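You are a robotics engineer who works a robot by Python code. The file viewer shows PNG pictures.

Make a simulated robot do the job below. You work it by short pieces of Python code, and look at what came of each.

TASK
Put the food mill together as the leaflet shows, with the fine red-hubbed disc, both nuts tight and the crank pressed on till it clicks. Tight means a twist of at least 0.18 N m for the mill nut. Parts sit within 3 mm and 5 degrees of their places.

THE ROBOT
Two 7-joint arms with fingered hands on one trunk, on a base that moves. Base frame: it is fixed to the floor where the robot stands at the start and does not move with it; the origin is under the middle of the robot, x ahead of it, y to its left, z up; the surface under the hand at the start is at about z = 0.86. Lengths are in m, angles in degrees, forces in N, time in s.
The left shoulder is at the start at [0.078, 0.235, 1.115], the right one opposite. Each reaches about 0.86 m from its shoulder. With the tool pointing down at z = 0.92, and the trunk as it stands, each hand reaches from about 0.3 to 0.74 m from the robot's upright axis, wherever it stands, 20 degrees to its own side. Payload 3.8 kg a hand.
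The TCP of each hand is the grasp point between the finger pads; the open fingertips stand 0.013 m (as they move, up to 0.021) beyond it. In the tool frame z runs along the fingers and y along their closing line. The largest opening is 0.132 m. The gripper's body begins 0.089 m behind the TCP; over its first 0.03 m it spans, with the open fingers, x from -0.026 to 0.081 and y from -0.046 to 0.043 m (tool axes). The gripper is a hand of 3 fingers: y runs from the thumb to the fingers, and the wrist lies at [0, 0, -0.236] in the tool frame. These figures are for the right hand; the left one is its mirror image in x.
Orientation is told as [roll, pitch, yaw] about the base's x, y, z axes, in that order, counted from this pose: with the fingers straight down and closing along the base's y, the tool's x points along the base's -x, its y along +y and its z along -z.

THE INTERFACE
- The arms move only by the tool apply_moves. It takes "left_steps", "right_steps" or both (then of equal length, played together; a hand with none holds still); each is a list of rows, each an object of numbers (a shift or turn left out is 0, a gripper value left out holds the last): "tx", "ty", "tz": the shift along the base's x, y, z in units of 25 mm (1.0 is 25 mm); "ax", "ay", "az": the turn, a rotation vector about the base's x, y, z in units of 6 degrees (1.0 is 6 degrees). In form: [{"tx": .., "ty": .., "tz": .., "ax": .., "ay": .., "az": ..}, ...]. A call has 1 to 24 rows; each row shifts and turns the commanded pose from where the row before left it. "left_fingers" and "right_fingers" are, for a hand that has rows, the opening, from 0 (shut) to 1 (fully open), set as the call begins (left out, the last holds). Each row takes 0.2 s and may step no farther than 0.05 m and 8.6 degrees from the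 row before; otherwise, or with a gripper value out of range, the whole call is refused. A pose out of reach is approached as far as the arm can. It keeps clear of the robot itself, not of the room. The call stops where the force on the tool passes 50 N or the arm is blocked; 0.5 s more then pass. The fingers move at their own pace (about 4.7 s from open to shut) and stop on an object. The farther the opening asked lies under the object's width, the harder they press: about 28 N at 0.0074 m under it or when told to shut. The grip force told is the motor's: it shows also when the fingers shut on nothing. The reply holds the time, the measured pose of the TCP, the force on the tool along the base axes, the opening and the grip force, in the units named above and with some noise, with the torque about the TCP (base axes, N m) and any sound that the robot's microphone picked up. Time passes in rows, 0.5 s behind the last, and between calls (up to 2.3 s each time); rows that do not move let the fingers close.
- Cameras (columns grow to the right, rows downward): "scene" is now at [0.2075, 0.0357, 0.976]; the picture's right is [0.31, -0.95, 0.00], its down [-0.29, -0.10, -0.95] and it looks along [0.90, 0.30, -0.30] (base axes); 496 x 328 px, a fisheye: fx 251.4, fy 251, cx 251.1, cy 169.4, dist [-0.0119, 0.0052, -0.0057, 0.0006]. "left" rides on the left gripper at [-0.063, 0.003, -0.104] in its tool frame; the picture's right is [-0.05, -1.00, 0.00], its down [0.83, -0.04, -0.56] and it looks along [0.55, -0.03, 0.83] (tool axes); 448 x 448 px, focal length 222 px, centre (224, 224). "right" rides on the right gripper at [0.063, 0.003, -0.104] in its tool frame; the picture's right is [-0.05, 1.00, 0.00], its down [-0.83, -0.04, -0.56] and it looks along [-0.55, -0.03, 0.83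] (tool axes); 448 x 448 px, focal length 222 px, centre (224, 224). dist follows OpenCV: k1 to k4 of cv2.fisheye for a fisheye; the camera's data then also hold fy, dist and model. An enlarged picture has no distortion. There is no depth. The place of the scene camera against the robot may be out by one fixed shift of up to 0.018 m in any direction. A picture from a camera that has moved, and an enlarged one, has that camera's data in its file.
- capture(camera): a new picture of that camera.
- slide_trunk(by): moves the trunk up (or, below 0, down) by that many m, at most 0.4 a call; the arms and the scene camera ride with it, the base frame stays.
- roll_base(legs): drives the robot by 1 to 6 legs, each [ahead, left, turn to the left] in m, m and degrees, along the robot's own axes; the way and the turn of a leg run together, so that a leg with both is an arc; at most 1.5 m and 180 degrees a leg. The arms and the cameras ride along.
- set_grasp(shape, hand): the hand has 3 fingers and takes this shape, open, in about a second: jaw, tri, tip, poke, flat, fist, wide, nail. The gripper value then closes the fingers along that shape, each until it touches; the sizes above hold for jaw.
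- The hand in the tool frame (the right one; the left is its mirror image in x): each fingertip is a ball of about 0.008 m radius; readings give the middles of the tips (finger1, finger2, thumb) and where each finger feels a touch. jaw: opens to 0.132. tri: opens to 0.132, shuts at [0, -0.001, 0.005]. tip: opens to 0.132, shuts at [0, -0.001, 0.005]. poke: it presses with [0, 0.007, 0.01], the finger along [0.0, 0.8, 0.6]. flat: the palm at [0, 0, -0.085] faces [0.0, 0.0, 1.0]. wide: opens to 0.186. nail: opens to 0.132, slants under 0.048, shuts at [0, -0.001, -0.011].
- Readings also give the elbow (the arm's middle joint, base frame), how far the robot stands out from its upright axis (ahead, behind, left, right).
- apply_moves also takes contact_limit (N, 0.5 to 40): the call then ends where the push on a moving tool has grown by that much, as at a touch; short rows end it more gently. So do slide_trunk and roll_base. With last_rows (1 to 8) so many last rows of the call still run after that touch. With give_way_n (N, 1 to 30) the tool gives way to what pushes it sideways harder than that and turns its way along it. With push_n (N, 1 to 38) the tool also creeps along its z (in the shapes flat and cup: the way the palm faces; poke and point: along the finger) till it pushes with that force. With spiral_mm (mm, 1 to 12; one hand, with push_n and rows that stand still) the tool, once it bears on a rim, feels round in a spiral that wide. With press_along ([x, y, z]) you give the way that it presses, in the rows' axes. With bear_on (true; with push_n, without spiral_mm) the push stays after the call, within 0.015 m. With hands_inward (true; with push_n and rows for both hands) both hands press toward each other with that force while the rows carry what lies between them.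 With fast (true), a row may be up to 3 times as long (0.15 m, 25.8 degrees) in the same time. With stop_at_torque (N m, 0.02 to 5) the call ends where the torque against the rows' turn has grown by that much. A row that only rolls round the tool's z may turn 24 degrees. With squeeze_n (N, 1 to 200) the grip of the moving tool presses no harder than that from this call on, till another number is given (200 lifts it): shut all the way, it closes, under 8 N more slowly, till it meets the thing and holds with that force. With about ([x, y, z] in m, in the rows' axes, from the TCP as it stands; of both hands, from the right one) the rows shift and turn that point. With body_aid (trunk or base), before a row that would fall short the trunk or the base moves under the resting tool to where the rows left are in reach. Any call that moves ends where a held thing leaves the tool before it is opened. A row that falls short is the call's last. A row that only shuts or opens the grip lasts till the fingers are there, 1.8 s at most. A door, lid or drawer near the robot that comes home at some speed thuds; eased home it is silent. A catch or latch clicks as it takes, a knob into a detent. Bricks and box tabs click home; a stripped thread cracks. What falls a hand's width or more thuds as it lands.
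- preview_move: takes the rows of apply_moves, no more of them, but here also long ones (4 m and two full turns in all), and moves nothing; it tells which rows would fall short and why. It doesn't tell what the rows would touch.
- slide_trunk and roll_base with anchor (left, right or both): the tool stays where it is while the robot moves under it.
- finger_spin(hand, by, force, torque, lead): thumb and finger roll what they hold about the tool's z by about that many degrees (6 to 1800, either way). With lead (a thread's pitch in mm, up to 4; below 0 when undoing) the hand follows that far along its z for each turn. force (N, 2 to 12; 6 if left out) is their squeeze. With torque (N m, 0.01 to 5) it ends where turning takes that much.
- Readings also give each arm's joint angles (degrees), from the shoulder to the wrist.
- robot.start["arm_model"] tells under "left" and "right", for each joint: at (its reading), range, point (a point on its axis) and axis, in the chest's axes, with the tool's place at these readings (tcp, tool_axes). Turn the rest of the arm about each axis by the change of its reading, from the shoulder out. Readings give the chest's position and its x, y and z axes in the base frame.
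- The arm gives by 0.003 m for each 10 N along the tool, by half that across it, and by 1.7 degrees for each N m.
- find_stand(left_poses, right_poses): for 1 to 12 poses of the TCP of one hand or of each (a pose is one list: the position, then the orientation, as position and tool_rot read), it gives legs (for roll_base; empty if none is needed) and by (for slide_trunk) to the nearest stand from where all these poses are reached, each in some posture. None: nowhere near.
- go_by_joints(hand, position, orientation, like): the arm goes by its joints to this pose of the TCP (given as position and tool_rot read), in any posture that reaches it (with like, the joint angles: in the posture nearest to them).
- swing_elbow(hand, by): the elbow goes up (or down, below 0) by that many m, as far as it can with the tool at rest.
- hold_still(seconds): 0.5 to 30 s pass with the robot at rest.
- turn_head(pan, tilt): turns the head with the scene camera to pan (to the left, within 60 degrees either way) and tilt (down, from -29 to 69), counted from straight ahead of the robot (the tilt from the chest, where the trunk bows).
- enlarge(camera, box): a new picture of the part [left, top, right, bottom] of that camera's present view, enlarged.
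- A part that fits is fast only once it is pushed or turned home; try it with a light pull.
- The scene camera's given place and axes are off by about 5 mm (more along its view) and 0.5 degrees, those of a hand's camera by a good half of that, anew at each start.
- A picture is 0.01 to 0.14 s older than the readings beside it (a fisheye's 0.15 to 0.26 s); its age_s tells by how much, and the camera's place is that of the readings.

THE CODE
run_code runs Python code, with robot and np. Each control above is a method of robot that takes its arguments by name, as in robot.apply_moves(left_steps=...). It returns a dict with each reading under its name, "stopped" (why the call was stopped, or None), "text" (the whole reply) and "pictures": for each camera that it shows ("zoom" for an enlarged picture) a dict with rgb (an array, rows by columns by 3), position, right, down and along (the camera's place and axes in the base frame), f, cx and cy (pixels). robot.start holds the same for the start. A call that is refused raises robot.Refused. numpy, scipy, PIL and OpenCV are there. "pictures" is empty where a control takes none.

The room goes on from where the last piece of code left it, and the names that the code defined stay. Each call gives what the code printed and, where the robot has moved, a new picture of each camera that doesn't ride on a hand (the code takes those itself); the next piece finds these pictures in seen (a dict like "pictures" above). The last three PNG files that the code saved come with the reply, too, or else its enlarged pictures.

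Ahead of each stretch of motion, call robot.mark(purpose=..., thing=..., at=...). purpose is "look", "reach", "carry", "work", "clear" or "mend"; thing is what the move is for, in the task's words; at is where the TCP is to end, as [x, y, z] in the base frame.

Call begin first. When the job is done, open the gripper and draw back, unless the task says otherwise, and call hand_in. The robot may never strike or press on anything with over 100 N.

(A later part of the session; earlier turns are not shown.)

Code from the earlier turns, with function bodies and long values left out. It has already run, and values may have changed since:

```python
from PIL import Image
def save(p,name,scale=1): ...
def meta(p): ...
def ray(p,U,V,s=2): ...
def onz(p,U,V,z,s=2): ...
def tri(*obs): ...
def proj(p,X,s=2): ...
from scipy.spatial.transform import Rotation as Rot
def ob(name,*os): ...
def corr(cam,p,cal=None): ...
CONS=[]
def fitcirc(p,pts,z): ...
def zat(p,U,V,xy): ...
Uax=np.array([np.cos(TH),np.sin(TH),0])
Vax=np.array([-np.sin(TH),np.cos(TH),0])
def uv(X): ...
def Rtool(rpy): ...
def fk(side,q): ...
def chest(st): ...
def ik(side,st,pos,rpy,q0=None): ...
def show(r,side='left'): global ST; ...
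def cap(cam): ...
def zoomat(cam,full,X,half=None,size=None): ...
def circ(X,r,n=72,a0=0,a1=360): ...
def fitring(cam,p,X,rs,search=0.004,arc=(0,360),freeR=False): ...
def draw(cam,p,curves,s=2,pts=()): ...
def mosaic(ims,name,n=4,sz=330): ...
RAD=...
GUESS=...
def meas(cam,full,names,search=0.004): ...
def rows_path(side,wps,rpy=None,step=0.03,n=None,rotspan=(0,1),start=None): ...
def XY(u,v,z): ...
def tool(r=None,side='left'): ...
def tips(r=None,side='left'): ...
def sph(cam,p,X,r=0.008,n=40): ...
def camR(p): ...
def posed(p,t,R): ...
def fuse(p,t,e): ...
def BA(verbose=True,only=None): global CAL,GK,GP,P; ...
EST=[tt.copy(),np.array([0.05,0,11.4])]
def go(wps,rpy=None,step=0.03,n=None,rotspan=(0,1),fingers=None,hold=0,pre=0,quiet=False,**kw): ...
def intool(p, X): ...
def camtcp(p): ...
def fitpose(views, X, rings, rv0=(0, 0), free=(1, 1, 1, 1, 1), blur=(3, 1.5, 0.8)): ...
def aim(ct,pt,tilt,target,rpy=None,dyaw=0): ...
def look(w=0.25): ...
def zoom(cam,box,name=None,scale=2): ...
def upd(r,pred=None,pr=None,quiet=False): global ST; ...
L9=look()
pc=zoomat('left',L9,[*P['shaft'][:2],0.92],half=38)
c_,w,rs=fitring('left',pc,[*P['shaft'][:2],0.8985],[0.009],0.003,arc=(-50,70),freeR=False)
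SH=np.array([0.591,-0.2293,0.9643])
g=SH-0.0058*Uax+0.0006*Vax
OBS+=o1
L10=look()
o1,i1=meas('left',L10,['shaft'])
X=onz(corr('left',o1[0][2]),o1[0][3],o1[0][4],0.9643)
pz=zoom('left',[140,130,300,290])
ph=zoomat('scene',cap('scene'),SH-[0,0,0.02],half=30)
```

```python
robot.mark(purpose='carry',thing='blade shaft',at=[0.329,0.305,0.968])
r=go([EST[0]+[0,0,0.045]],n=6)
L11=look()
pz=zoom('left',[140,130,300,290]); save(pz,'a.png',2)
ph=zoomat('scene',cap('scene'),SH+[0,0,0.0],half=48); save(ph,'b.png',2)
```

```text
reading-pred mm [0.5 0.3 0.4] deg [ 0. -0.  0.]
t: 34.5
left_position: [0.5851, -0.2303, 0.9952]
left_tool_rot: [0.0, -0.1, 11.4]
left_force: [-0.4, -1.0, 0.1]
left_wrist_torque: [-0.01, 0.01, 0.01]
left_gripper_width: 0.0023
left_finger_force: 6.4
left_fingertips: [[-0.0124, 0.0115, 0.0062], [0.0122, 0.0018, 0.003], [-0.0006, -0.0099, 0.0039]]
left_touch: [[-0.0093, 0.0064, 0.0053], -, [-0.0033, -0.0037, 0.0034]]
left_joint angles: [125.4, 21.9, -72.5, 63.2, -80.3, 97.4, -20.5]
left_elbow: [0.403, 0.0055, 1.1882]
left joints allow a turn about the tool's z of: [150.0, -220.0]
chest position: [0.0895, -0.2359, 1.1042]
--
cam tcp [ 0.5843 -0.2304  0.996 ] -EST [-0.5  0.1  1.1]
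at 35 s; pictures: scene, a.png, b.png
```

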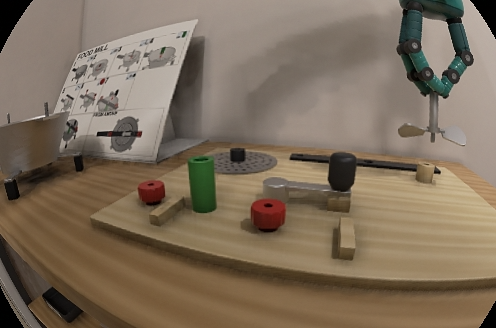

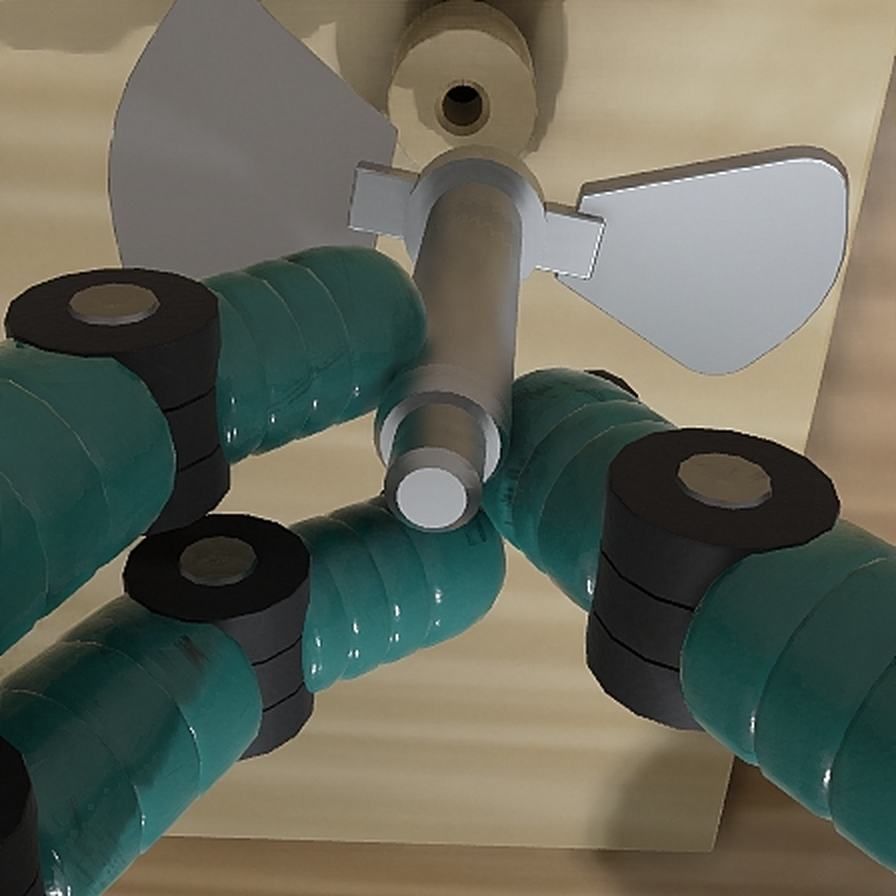

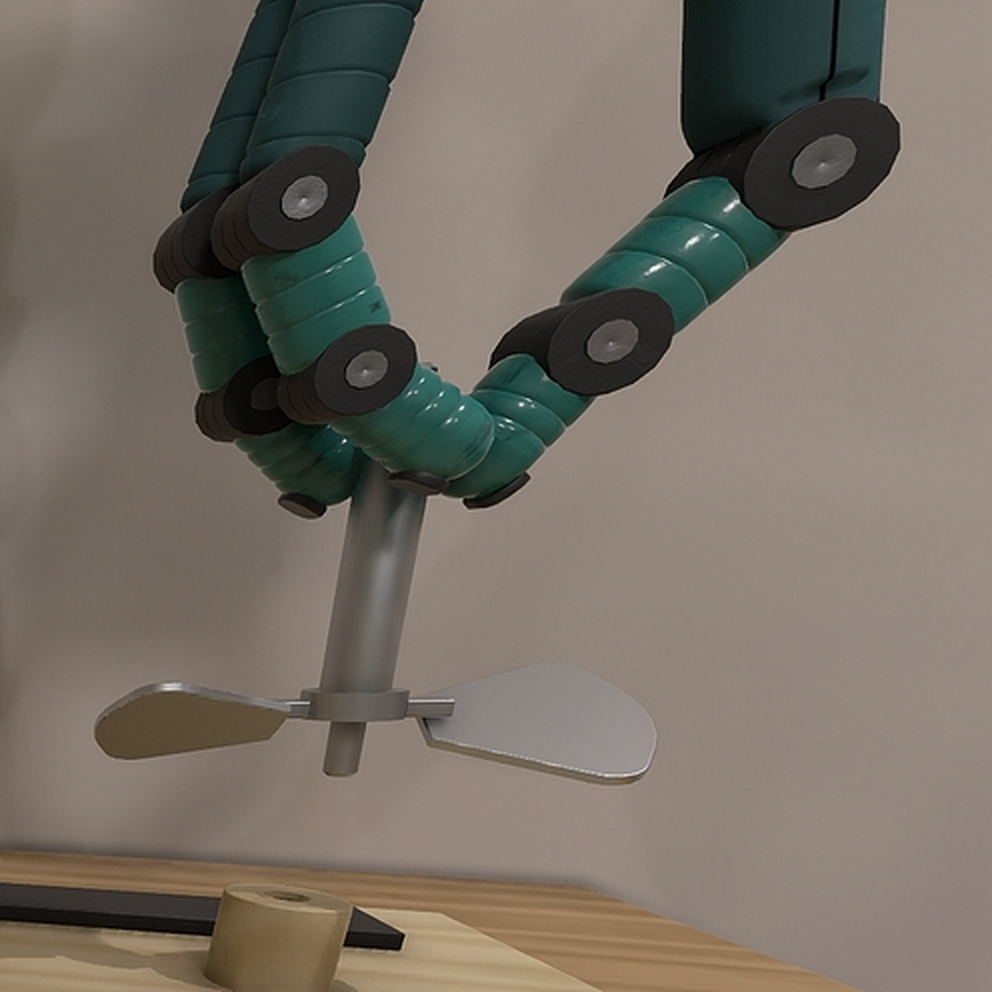

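```python
q=corr('left',pz); a_=onz(q,350,228,0.943); b_=onz(q,594,278,0.943); print('blade yaw',np.degrees(np.arctan2(-(a_-b_)[0],(a_-b_)[1])))
print('pin tip z',zat(corr('scene',ph),340,775,SH[:2]),zat(corr('scene',ph),352,718,SH[:2]),zat(corr('scene',ph),356,692,SH[:2]))
BA(only=['studR','studL','hubM','shaft','barc','bare','nut1','nut2','sleeve','crankhub'])
MC=(P['studR'][:2]+P['studL'][:2])/2; print(MC)
tgt=np.array([*MC,1.045])-0.006*Uax
r=go([XY(0.5,-0.25,1.04),XY(0.42,0.0,1.068),XY(0.39,0.17,1.068),tgt],[0,0,22],n=24)
L12=look(); save(L12,'l.png',2)
pz=zoom('left',[150,125,290,265]); save(pz,'a.png',2)
S12=cap('scene'); ph=zoomat('scene',S12,[*MC,1.005],half=30); save(ph,'b.png',2)
```

```text
blade yaw 2.101594198493444
pin tip z (np.float64(0.9214), -0.0059) (np.float64(0.9341), -0.0054) (np.float64(0.9398), -0.0049)
cost 30.5213079680813 377 old [-0.0246 -0.5445  0.1323  0.4345 -0.896   2.6344  0.0604]
scene [-0.1041  0.955   0.7501] [-0.0528  0.1493  0.4446] sd [2.7312 2.8038 3.9887]
left [1.536  0.7659 5.9591] [-0.0407  0.0811  0.1773] sd [0.4531 0.4842 0.9045]
right [ 0.218   0.3704 -1.0272] [-0.1026  0.0568 -0.0643] sd [0.9342 1.0914 0.9629]
shift [ 7.426   4.2475 -7.0272]
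last groups [('left', array([-0.7,  0.1,  0.3])), ('left', array([-0. , -0.2, -0. ])), ('left', array([ 0. ,  0.2, -0.1]))]
barc [ 0.6265 -0.1488  0.8759] [0.7 0.5 0.9] [0.5, 0.5, 0.2, 0.2]
bare [ 0.6055 -0.0488  0.8758] [0.8 0.6 0.9] [0.7, 0.4, 0.3]
crankhub [ 0.4582 -0.0749  0.8884] [0.7 0.6 0.8] [0.7, 1.7, 0.5, 0.9]
nut1 [0.3932 0.0205 0.8891] [0.7 0.6 0.7] [0.3, 0.5, 0.4, 0.3, 0.8, 0.4]
nut2 [ 0.4085 -0.0909  0.8893] [0.7 0.6 0.7] [0.4, 0.5, 0.4, 0.3, 0.1]
shaft [ 0.5909 -0.2296  0.9645] [0.7 0.5 0.8] [0.9, 0.9, 0.9, 0.2, 0.1]
sleeve [ 0.411  -0.0284  0.915 ] [0.7 0.6 0.7] [0.9, 0.3, 0.3, 0.9, 0.5]
studL [0.3137 0.4082 0.9807] [3.1 3.4 4.8] [0.5, 0.5]
studR [0.3544 0.207  0.9818] [0.7 0.6 0.9] [0.2, 0.1, 0.1, 0.1, 0.1]
[0.3341 0.3076]
reading-pred mm [ 1.7 -0.8  0.1] deg [-0.3 -0.3 -0.1]
t: 39.8
left_position: [0.3299, 0.3056, 1.0451]
left_tool_rot: [-0.3, -0.3, 21.9]
left_force: [0.4, -0.3, -0.7]
left_wrist_torque: [-0.03, -0.01, 0.0]
left_gripper_width: 0.0026
left_finger_force: 7.2
left_fingertips: [[-0.0117, 0.0104, 0.0062], [0.0122, 0.0018, 0.003], [0.0001, -0.0105, 0.0041]]
left_touch: [[-0.0087, 0.0052, 0.0043], -, [-0.0033, -0.004, 0.004]]
left_joint angles: [100.0, 117.9, -63.1, 105.7, -67.8, 99.3, -63.2]
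left_elbow: [0.0359, 0.3062, 1.221]
left joints allow a turn about the tool's z of: [110.0, -230.0]
chest position: [0.0901, -0.2369, 1.1059]
--
cam tcp [0.3288 0.3061 1.0431] -EST [-0.  -0.1 -2. ]
at 40 s; pictures: scene, l.png, a.png, b.png
```

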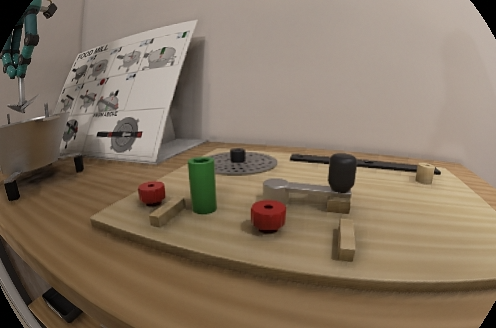

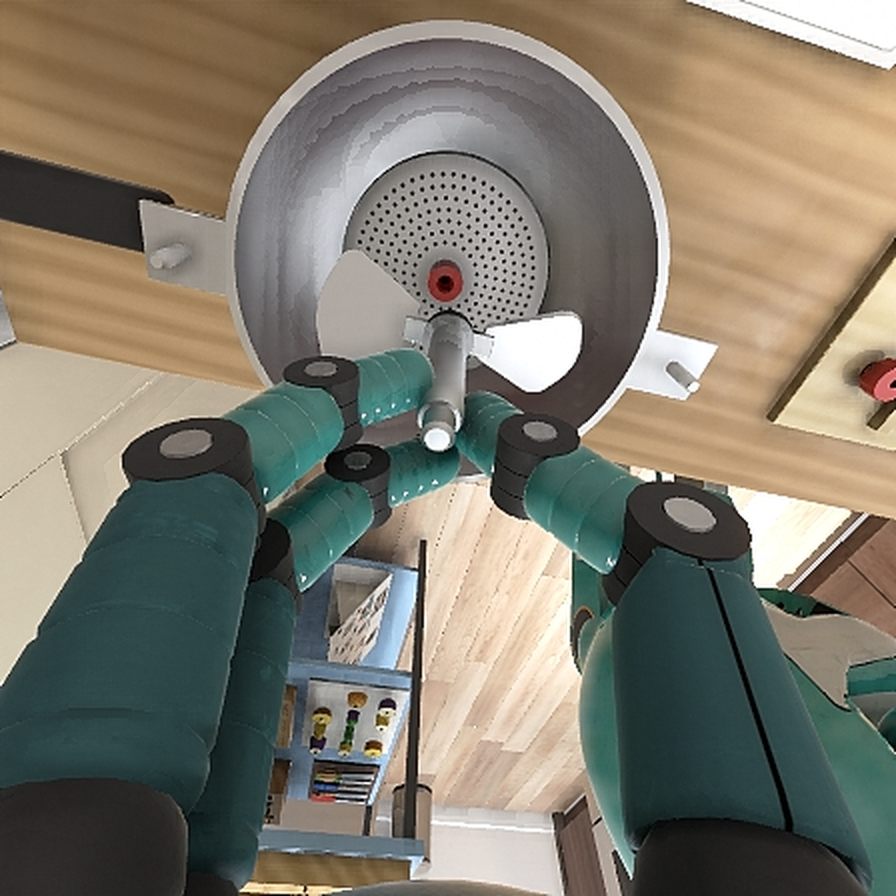

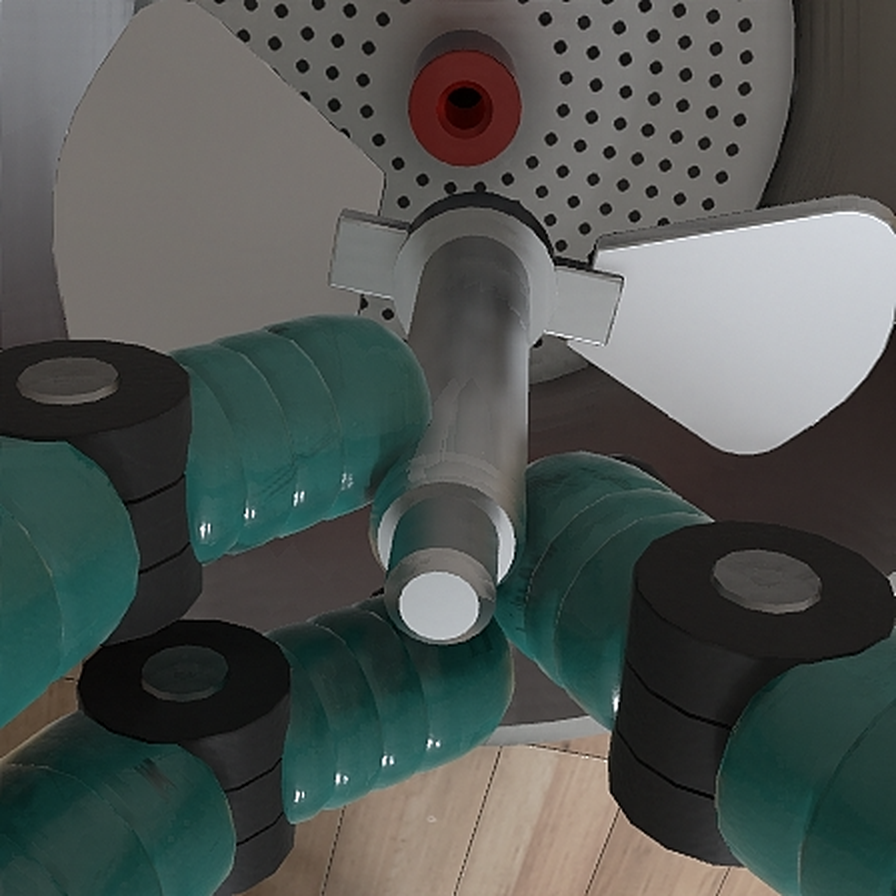

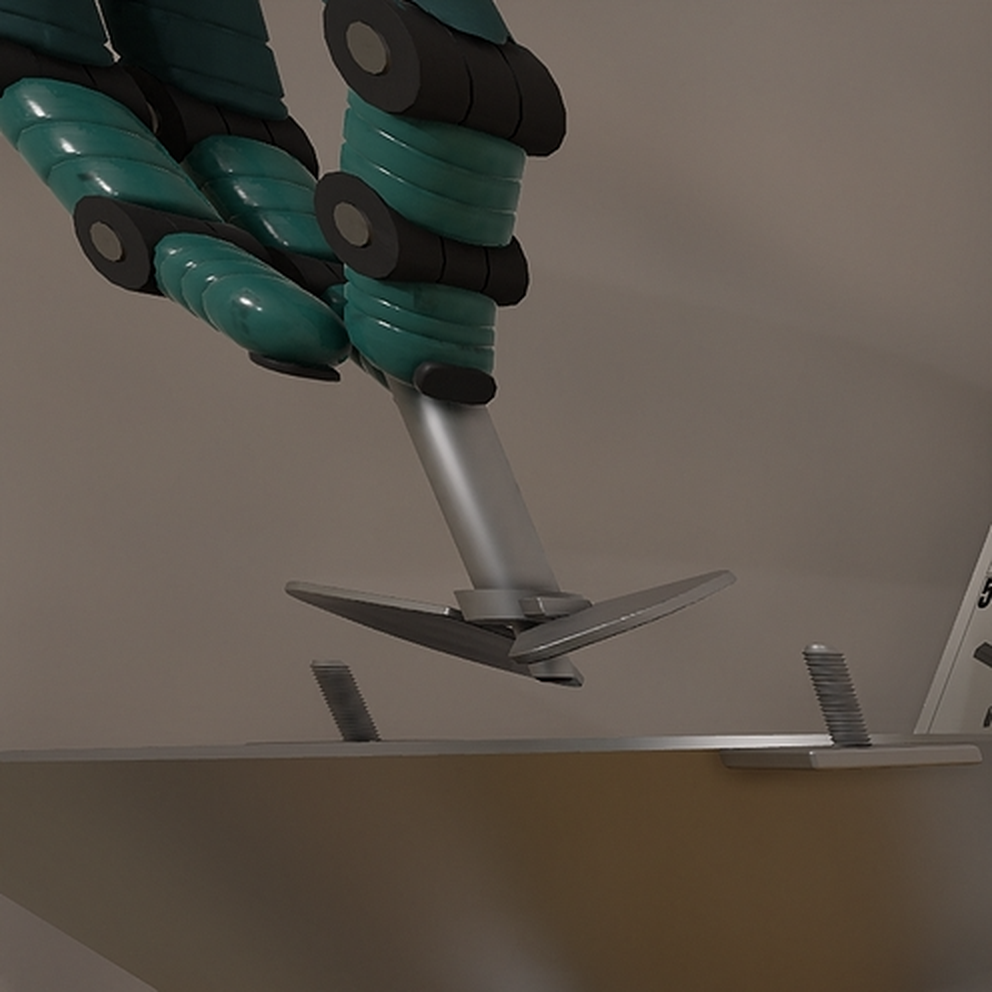

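```python
o1,i1=meas('left',L12,['studR','studL','hubM']); OBS+=o1
ob('studL',('scene',ph,329,661)); ob('studR',('scene',ph,816,646))
CONS.append(lambda P:np.r_[(P['studL'][2]-P['studR'][2])/2e-4,(P['studL'][:2]-P['studLb'][:2])/3e-4])
BA(only=['studR','studL','hubM'])
def gp(cam,p):
    q=dict(p)
    for j,(c_,ps_,al) in enumerate(GK):
        if c_==cam and np.linalg.norm(ps_-p['position'])<3e-4 and np.linalg.norm(al-p['along'])<2e-3:
            q['position']=p['position']+GP[j,:3]; Rg=Rot.from_rotvec(GP[j,3:])
            for k in('right','down','along'): q[k]=Rg.apply(np.array(p[k]))
    return q
def shaftpose(pz,z,guess_tilt):
    top,w,_=fitring('left',pz,onz(corr('left',pz),438,604,z),[0.0028],0.0015)
    col,w2,_=fitring('left',pz,onz(corr('left',pz),475,285,z-0.066),[0.009],0.002,arc=(-40,85))
    ax=(top-col)/np.linalg.norm(top-col)
    Image.fromarray(draw('left',pz,[circ(top,0.0028,24),circ(col,0.009,36)])).save('a.png')
    return top,col,ax,w2
pzg=gp('left',pz); phg=gp('scene',ph)
top,col,ax,w2=shaftpose(pzg,camtcp(pzg)[2]+0.0146,0)
print('top',top,'col',col,'axis',ax,'tip',top-0.084*ax)
print('collar tri',tri((corr('left',pzg),*w2),(corr('scene',phg),521,596)))
Image.fromarray(draw('scene',phg,[circ(col,0.009,36),circ(top-0.084*ax,0.0025,12),circ(top-0.035*ax,0.006,24)],2,[P['studR'],P['studL']])).save('b.png')
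```

```text
left studR [0.3546 0.2063 0.9818] [ 0.2 -0.7] [0.002]
left studL [0.3138 0.4079 0.9807] [ 0.1 -0.3] [0.002]
left hubM [0.3337 0.3072 0.91  ] [0.4 0.1] [0.009  0.0042]
cost 31.841234268184774 410 old [-0.0453 -0.3607  0.1321 -0.2569 -0.7368  2.7306  0.0547]
scene [-0.1665  0.9612  0.7123] [-0.0155  0.1173  0.4518] sd [2.7294 2.8037 3.9882]
left [1.5822 0.7788 5.9324] [-0.0254  0.0605  0.1609] sd [0.4428 0.4778 0.8913]
right [ 0.2735  0.4567 -0.9776] [-0.108   0.0679 -0.0729] sd [0.928  1.084  0.9463]
shift [ 7.4709  4.103  -7.0358]
last groups [('left', array([ 0. ,  0.2, -0.1])), ('left', array([-0.1,  0.2, -0.3])), ('scene', array([-0.1, -0. ,  0.1]))]
hubM [0.3336 0.3075 0.9095] [0.8 0.5 2. ] [0.0, 0.0]
studL [0.3144 0.4075 0.9819] [0.7 0.6 0.8] [0.4, 0.7, 0.1, 0.4]
studR [0.3546 0.2069 0.9819] [0.6 0.5 0.8] [0.2, 0.3, 0.2, 0.1, 0.2, 0.3, 0.3]
top [0.3337 0.3099 1.0588] col [0.3345 0.307  0.9928] axis [-0.0117  0.0445  0.9989] tip [0.3347 0.3062 0.9749]
collar tri (array([0.3346, 0.3072, 0.9944]), [0.3, 0.3])
at 40 s; pictures: a.png, b.png
```

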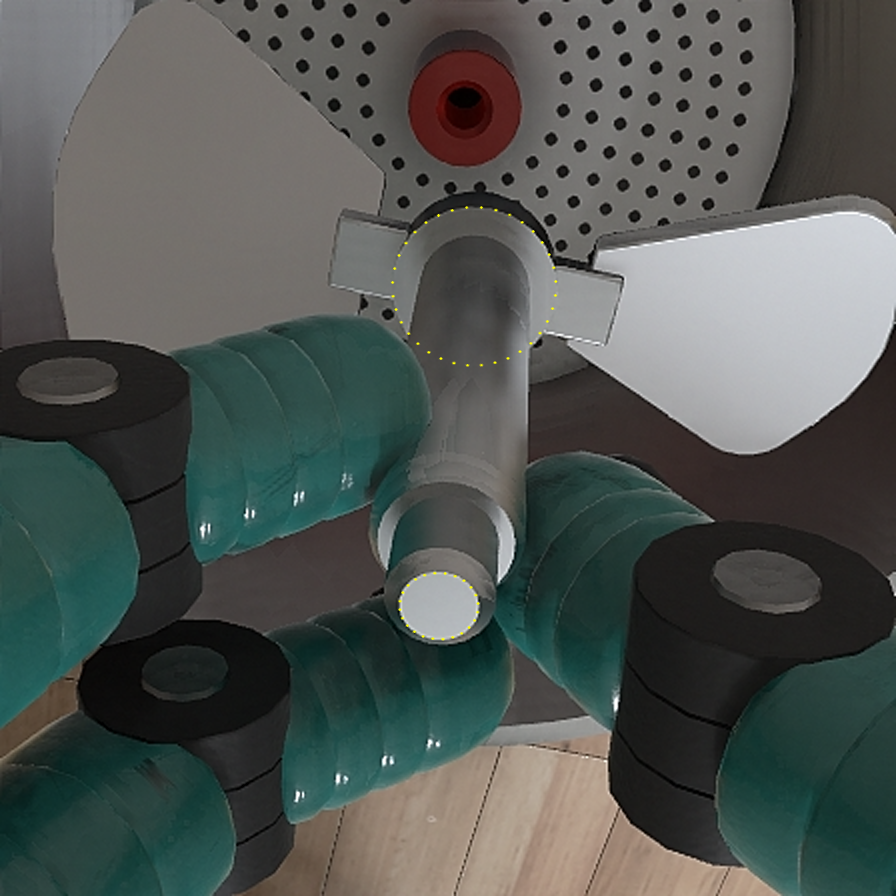

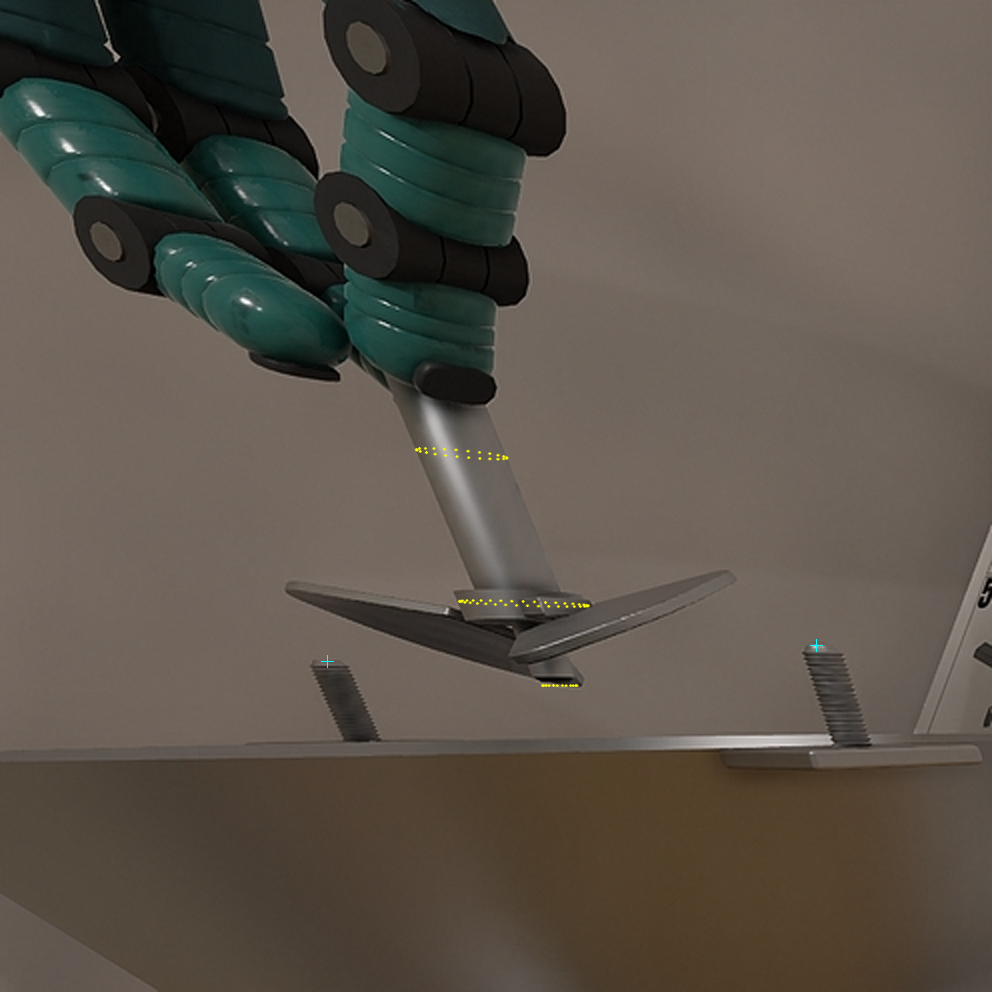

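```python
ct=camtcp(pzg); EST[0]=ct.copy()
HUB=np.array([0.3338,0.3074,0.9095])
t_,e_=aim(ct,[0.3346,0.3064,0.9764],[-2.55,-0.67],HUB+[0,0,0.005]); print(t_,e_)
r=go([t_+[0,0,0.025],t_],e_,step=0.014)
L13=look()
pz=zoom('left',[150,125,290,265])
top,col,ax,w2=shaftpose(pz,EST[0][2]+0.016,0)
print('top',top,'col',col,'axis',ax,'tip',top-0.084*ax)
pq=zoomat('left',L13,HUB,half=30)
h_,w,_=fitring('left',pq,HUB,[0.009],0.002,arc=(-30,75)); print('hub',h_)
Image.fromarray(draw('left',pq,[circ(h_,0.009,36),circ(h_-[0,0,0.0165],0.009,36)])).save('b.png')
o1,i1=meas('left',L13,['studR','studL']); mosaic(i1,'c.png')
```

```text
[0.3287 0.3043 0.9823] [ 2.4357 -0.511  21.9242]
reading-pred mm [ 0.5 -0.2  1.2] deg [-0.4  0.3 -0. ]
t: 41.5
left_position: [0.3292, 0.3041, 0.9835]
left_tool_rot: [2.0, -0.2, 21.9]
left_force: [0.4, 0.2, -0.9]
left_wrist_torque: [-0.04, -0.03, -0.03]
left_gripper_width: 0.0026
left_finger_force: 6.8
left_fingertips: [[-0.0117, 0.0104, 0.0062], [0.0122, 0.0018, 0.003], [0.0001, -0.0105, 0.0041]]
left_touch: [[-0.0078, 0.0049, 0.0045], -, [-0.003, -0.0041, 0.0039]]
left_joint angles: [99.8, 118.6, -72.6, 112.3, -72.6, 89.5, -60.9]
left_elbow: [0.0307, 0.3077, 1.2175]
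left joints allow a turn about the tool's z of: [110.0, -230.0]
chest position: [0.0903, -0.2368, 1.1056]
--
cam tcp [0.329  0.3047 0.983 ] -EST [0.1 0.4 0.3]
top [0.3349 0.3076 0.9988] col [0.3361 0.3075 0.9328] axis [-0.0193  0.0024  0.9998] tip [0.3365 0.3074 0.9148]
hub [0.3341 0.3072 0.9095]
left studR [0.3552 0.2068 0.9819] [ 0.6 -0.2] [0.002]
left studL [0.3148 0.4073 0.9819] [ 0.4 -0.2] [0.002]
at 41 s; pictures: scene, a.png, b.png, c.png
```

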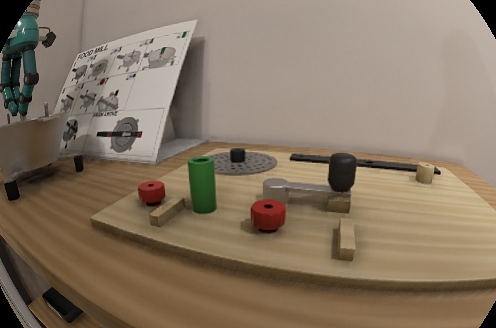

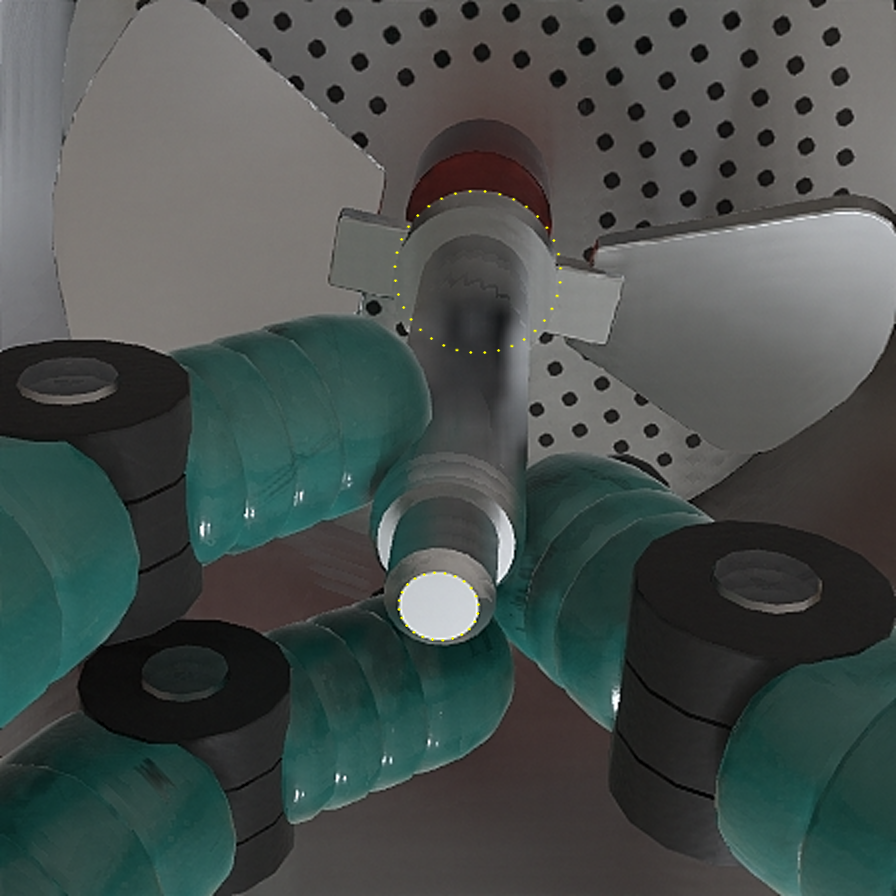

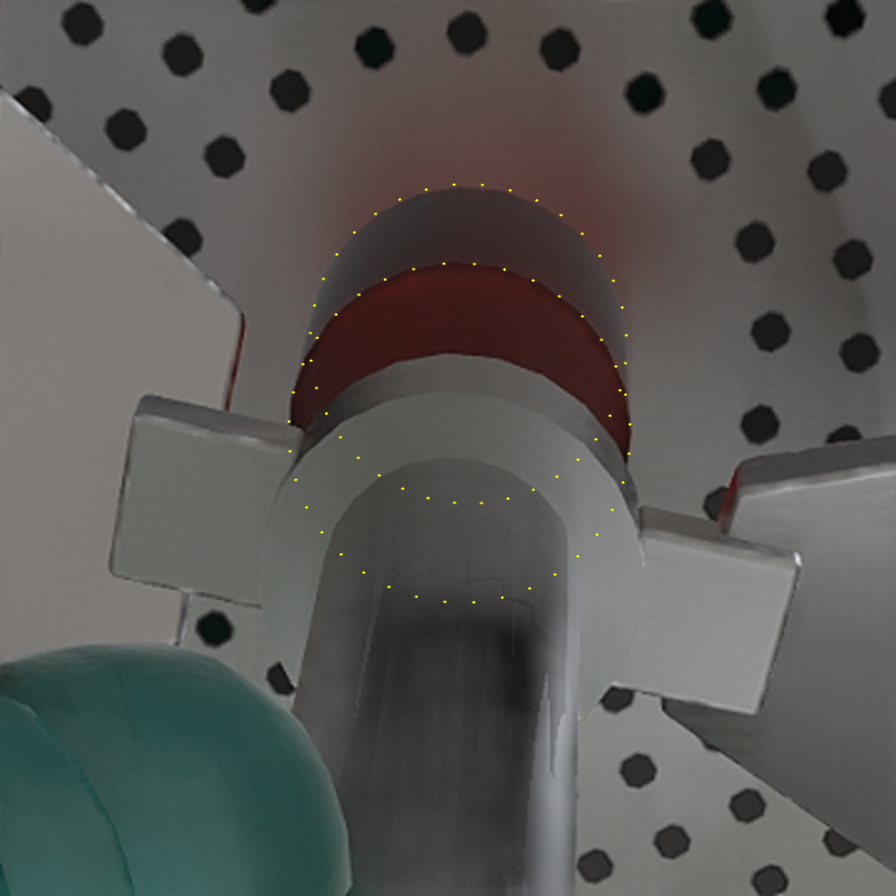

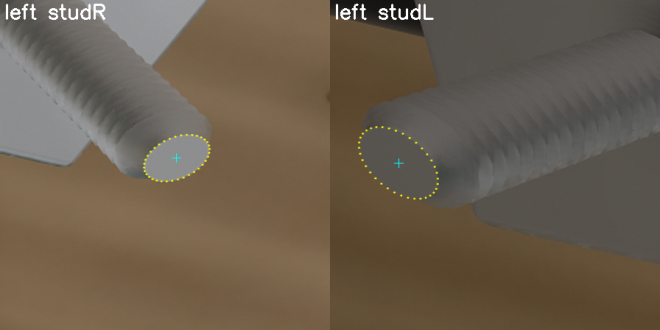

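```python
OBS+=o1
col=onz(corr('left',pz),475,285,top[2]-0.066); ax=(top-col)/np.linalg.norm(top-col); tip=top-0.084*ax; print(col,ax,tip)
d=np.r_[(h_-tip)[:2],0]; print(d)
r=go([EST[0]+d+[0,0,-0.003],EST[0]+d+[0,0,-0.0195]],n=8,contact_limit=3)
L14=look()
pz=zoom('left',[150,125,290,265]); save(pz,'a.png',2)
pq=zoomat('left',L14,HUB,half=30); save(pq,'b.png',2)
```

```text
[0.335  0.3072 0.9328] [-0.0012  0.0059  1.    ] [0.335  0.3071 0.9148]
[-0.0009  0.0001  0.    ]
reading-pred mm [-1.2 -0.2  2.7] deg [-0.2 -0.2 -0. ]
t: 43.7
left_position: [0.3268, 0.3042, 0.966]
left_tool_rot: [2.0, -0.5, 21.9]
left_force: [0.0, 0.2, -0.1]
left_wrist_torque: [-0.02, 0.01, 0.05]
left_gripper_width: 0.0026
left_finger_force: 6.8
left_fingertips: [[-0.0124, 0.0098, 0.0052], [0.0122, 0.0018, 0.003], [0.0001, -0.0105, 0.0041]]
left_touch: [[-0.0092, 0.0053, 0.0051], -, [-0.0034, -0.0052, 0.0039]]
left_joint angles: [98.0, 118.9, -73.9, 113.6, -73.5, 86.3, -60.7]
left_elbow: [0.0284, 0.3061, 1.2132]
left joints allow a turn about the tool's z of: [110.0, -230.0]
chest position: [0.0902, -0.2369, 1.1056]
stopped in row 8 (left hand): the force on the tool changed by as much as was asked; the commanded pose now lies on the row's line, as far along as the tool got
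--
cam tcp [0.3262 0.303  0.9662] -EST [-1.4 -1.3  2. ]
at 44 s; pictures: scene, a.png, b.png
```

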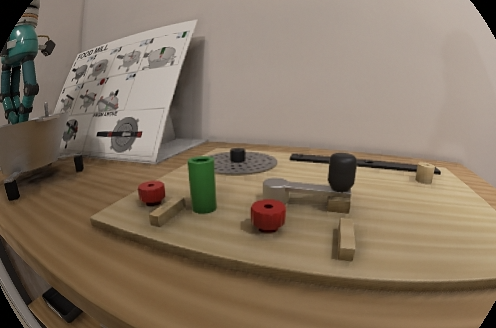

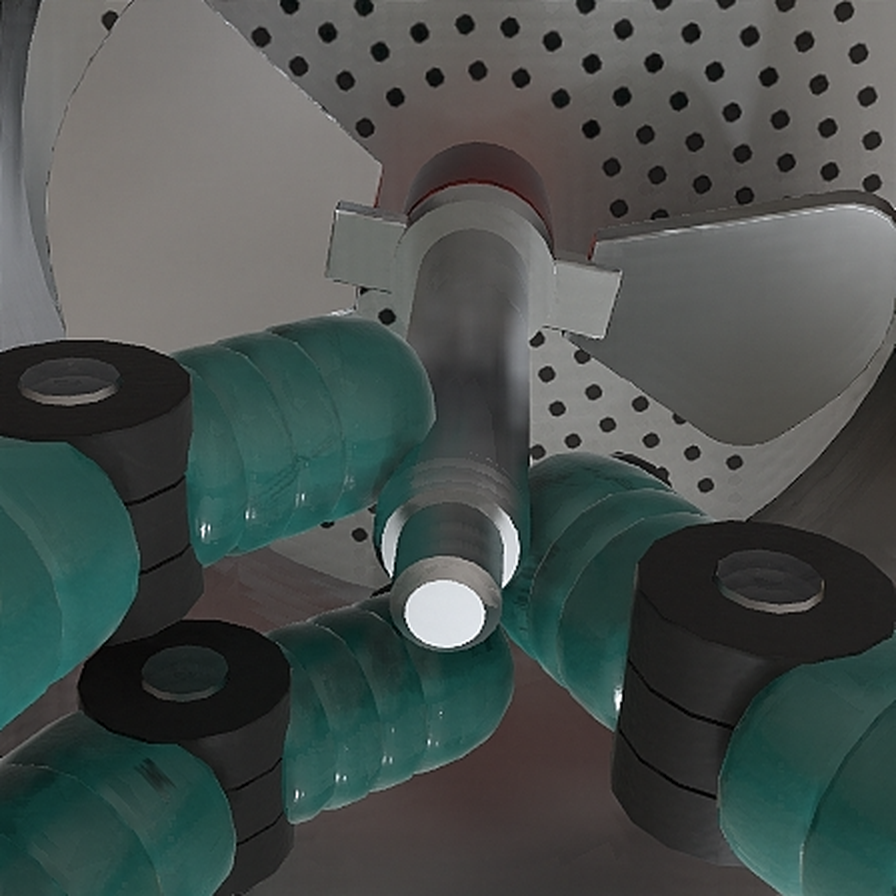

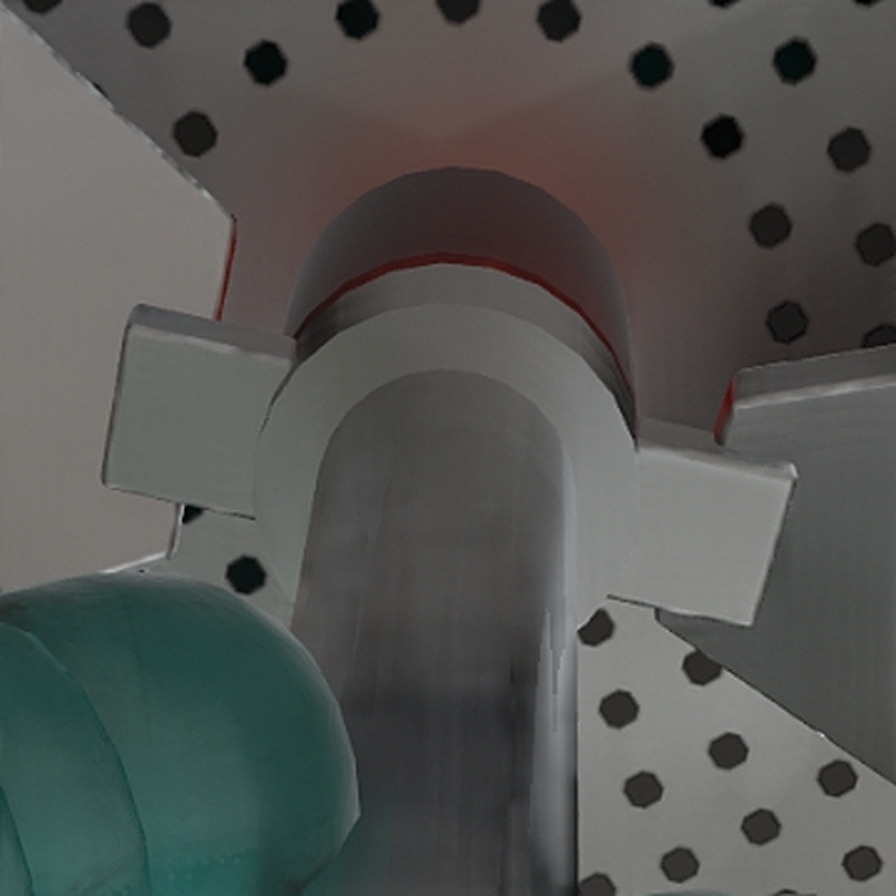

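```python
EST[0][2]=0.966
up=EST[0]+[0,0,0.05]
robot.mark(purpose='clear',thing='blade shaft',at=up.tolist())
r=go([up],[0,0,15],n=5,pre=4,fingers=0.31,rotspan=(0.3,1),quiet=True)
L15=look(); save(L15,'l.png',2)
RAD['shaftM']=[0.0028]; GUESS['shaftM']=[*HUB[:2],0.9815]
o1,i1=meas('left',L15,['studR','studL','shaftM']); OBS+=o1
S15=cap('scene'); ph=zoomat('scene',S15,[*MC,0.985],half=26); save(ph,'b.png',2)
SLV=P['sleeve'].copy()
g=SLV-0.002*Vax; g[2]=0.9095
robot.mark(purpose='reach',thing='green sleeve',at=g.tolist())
r=go([XY(0.39,0.10,1.012),g+0.02*Vax+[0,0,0.06],g+[0,0,0.035]],[0,0,11.3],step=0.035)
L16=look(); o2,i2=meas('left',L16,['sleeve','nut1','nut2']); save(L16,'l.png',2)
mosaic(i1+i2,'c.png',n=3)
```

```text
reading-pred mm [-0.   0.2  0.1] deg [ 0.2 -0.2 -0.1]
cam tcp [0.3266 0.3059 1.0164] -EST [-0.7  1.8  0.3]
left studR [0.3548 0.2072 0.9819] [0.2 0.3] [0.002]
left studL [0.3148 0.4073 0.9819] [ 0.4 -0.2] [0.002]
left shaftM [0.3333 0.3073 0.9815] [-0.5 -0.1] [0.0028]
reading-pred mm [-0.6  0.5  1.1] deg [ 0.2 -0.1  0.2]
t: 50.0
left_position: [0.4109, -0.0298, 0.9456]
left_tool_rot: [0.2, -0.1, 11.5]
left_force: [-0.2, 0.0, 0.3]
left_wrist_torque: [0.0, 0.01, -0.01]
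left_gripper_width: 0.0407
left_finger_force: 0.0
left_fingertips: [[-0.0123, 0.0273, 0.0053], [0.0115, 0.0283, 0.0054], [0.0001, -0.0293, 0.0038]]
left_joint angles: [110.2, 67.9, -68.8, 126.8, -77.6, 90.8, -5.6]
left_elbow: [0.295, 0.2452, 1.1735]
left joints allow a turn about the tool's z of: [170.0, -180.0]
chest position: [0.0896, -0.2364, 1.1047]
--
cam tcp [ 0.411  -0.0305  0.9437] -EST [-0.3 -0.4 -1.1]
left sleeve [ 0.4112 -0.0274  0.915 ] [0.1 0.9] [0.011]
left nut1 [0.3938 0.0217 0.8891] [0.5 1.1] [0.003  0.0117]
left nut2 [ 0.4086 -0.0901  0.8893] [0.  0.8] [0.0031 0.0122]
at 50 s; pictures: scene, b.png, l.png, c.png
```

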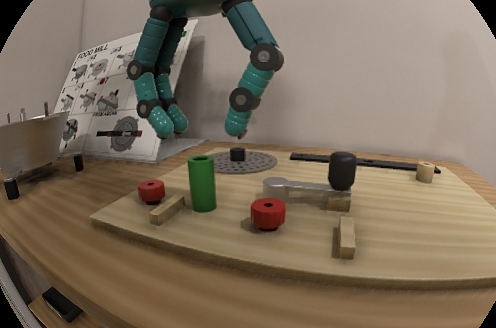

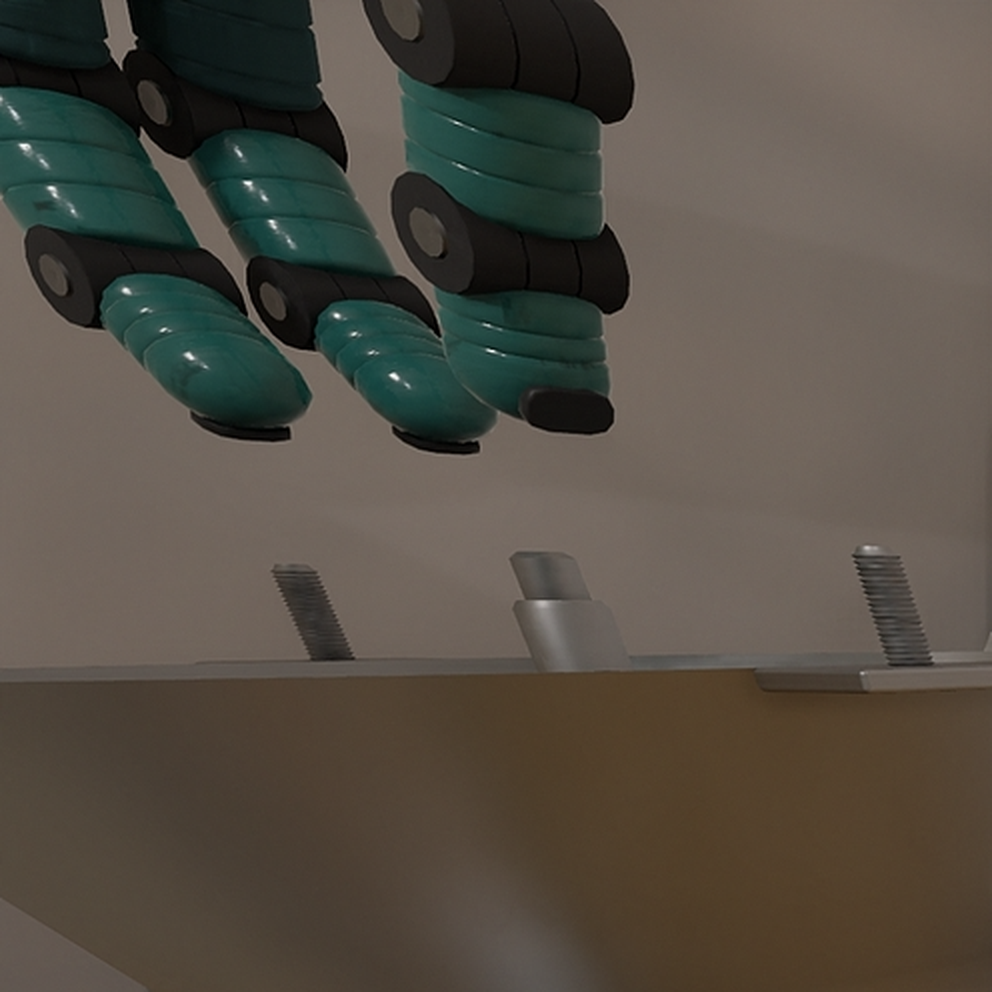

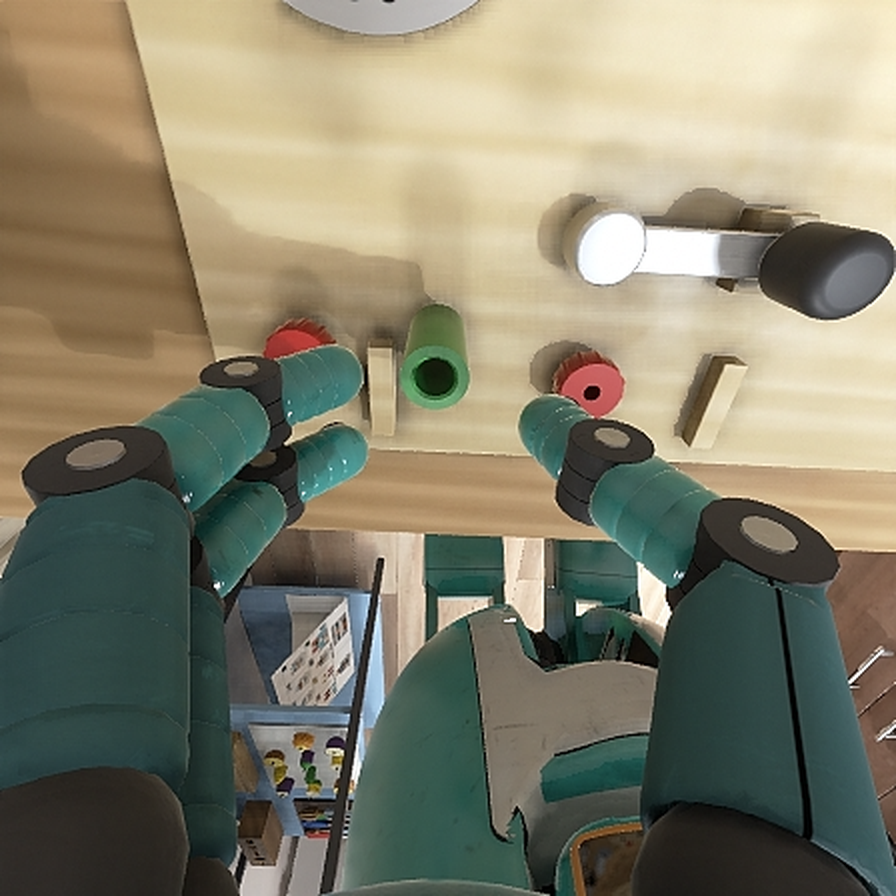

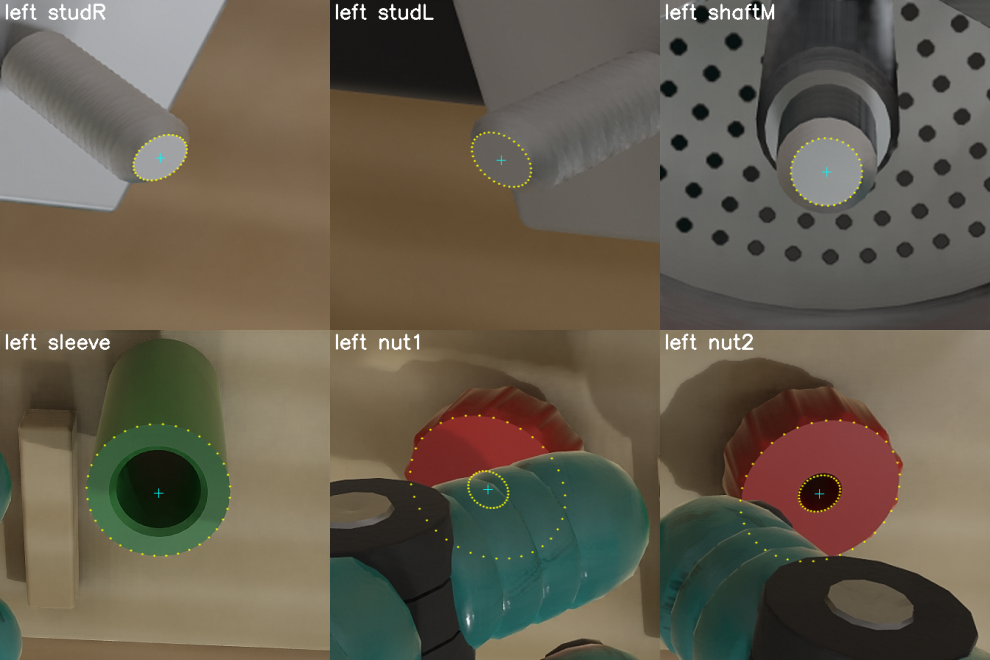

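```python
OBS+=[o2[0],o2[2]]; ob('studL',('scene',ph,291,564)); ob('studR',('scene',ph,868,545)); ob('shaftM',('scene',ph,541,552))
g=np.array([0.4112,-0.0274,0.9095])-0.001*Vax
r=go([g],[0,0,11.3],step=0.012,quiet=True)
L17=look(); o2,i2=meas('left',L17,['sleeve']); X=onz(corr('left',o2[0][2]),o2[0][3],o2[0][4],0.915); it=intool(L17,X); print('in tool',it)
if np.linalg.norm(it[:2]-[0,0.001])<0.003:
    OBS+=o2
    r=go([EST[0]-it[0]*Uax+(it[1]-0.001)*Vax],n=2,hold=5,fingers=0.0,squeeze_n=7)
    L17=look()
pz=zoom('left',[150,125,290,265]); save(pz,'a.png',2)
ph=zoomat('scene',cap('scene'),SLV-[0,0,0.015],half=50); save(ph,'b.png',2)
```

```text
reading-pred mm [-0.8  0.6 -0.2] deg [ 0.   0.3 -0.1]
cam tcp [ 0.4111 -0.0279  0.9084] -EST [-0.   0.3 -1. ]
left sleeve [ 0.4105 -0.0279  0.915 ] [-0.6  0.4] [0.0111]
in tool [ 0.0006  0.0003 -0.0058]
reading-pred mm [ 0.8 -0.2  0.5] deg [ 0.   0.1 -0. ]
t: 54.3
left_position: [0.4114, -0.0291, 0.9097]
left_tool_rot: [0.0, 0.3, 11.2]
left_force: [0.0, 0.2, -0.5]
left_mean force: [-0.11, 0.06, 0.09]
left_wrist_torque: [-0.03, 0.02, 0.03]
left_gripper_width: 0.0136
left_finger_force: 6.8
left_fingertips: [[-0.0124, 0.0133, 0.0058], [0.0116, 0.0136, 0.0043], [-0.0005, -0.0157, 0.0034]]
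left_touch: [[-0.007, 0.0102, 0.005], [0.0073, 0.0085, 0.0056], [0.0007, -0.0093, 0.0034]]
left_joint angles: [106.0, 67.2, -70.7, 127.6, -82.5, 88.2, -5.7]
left_elbow: [0.2956, 0.2446, 1.1519]
left joints allow a turn about the tool's z of: [160.0, -180.0]
chest position: [0.0897, -0.2364, 1.1047]
--
cam tcp [ 0.4106 -0.0291  0.9104] -EST [-0.3 -0.1  1. ]
at 54 s; pictures: scene, a.png, b.png
```

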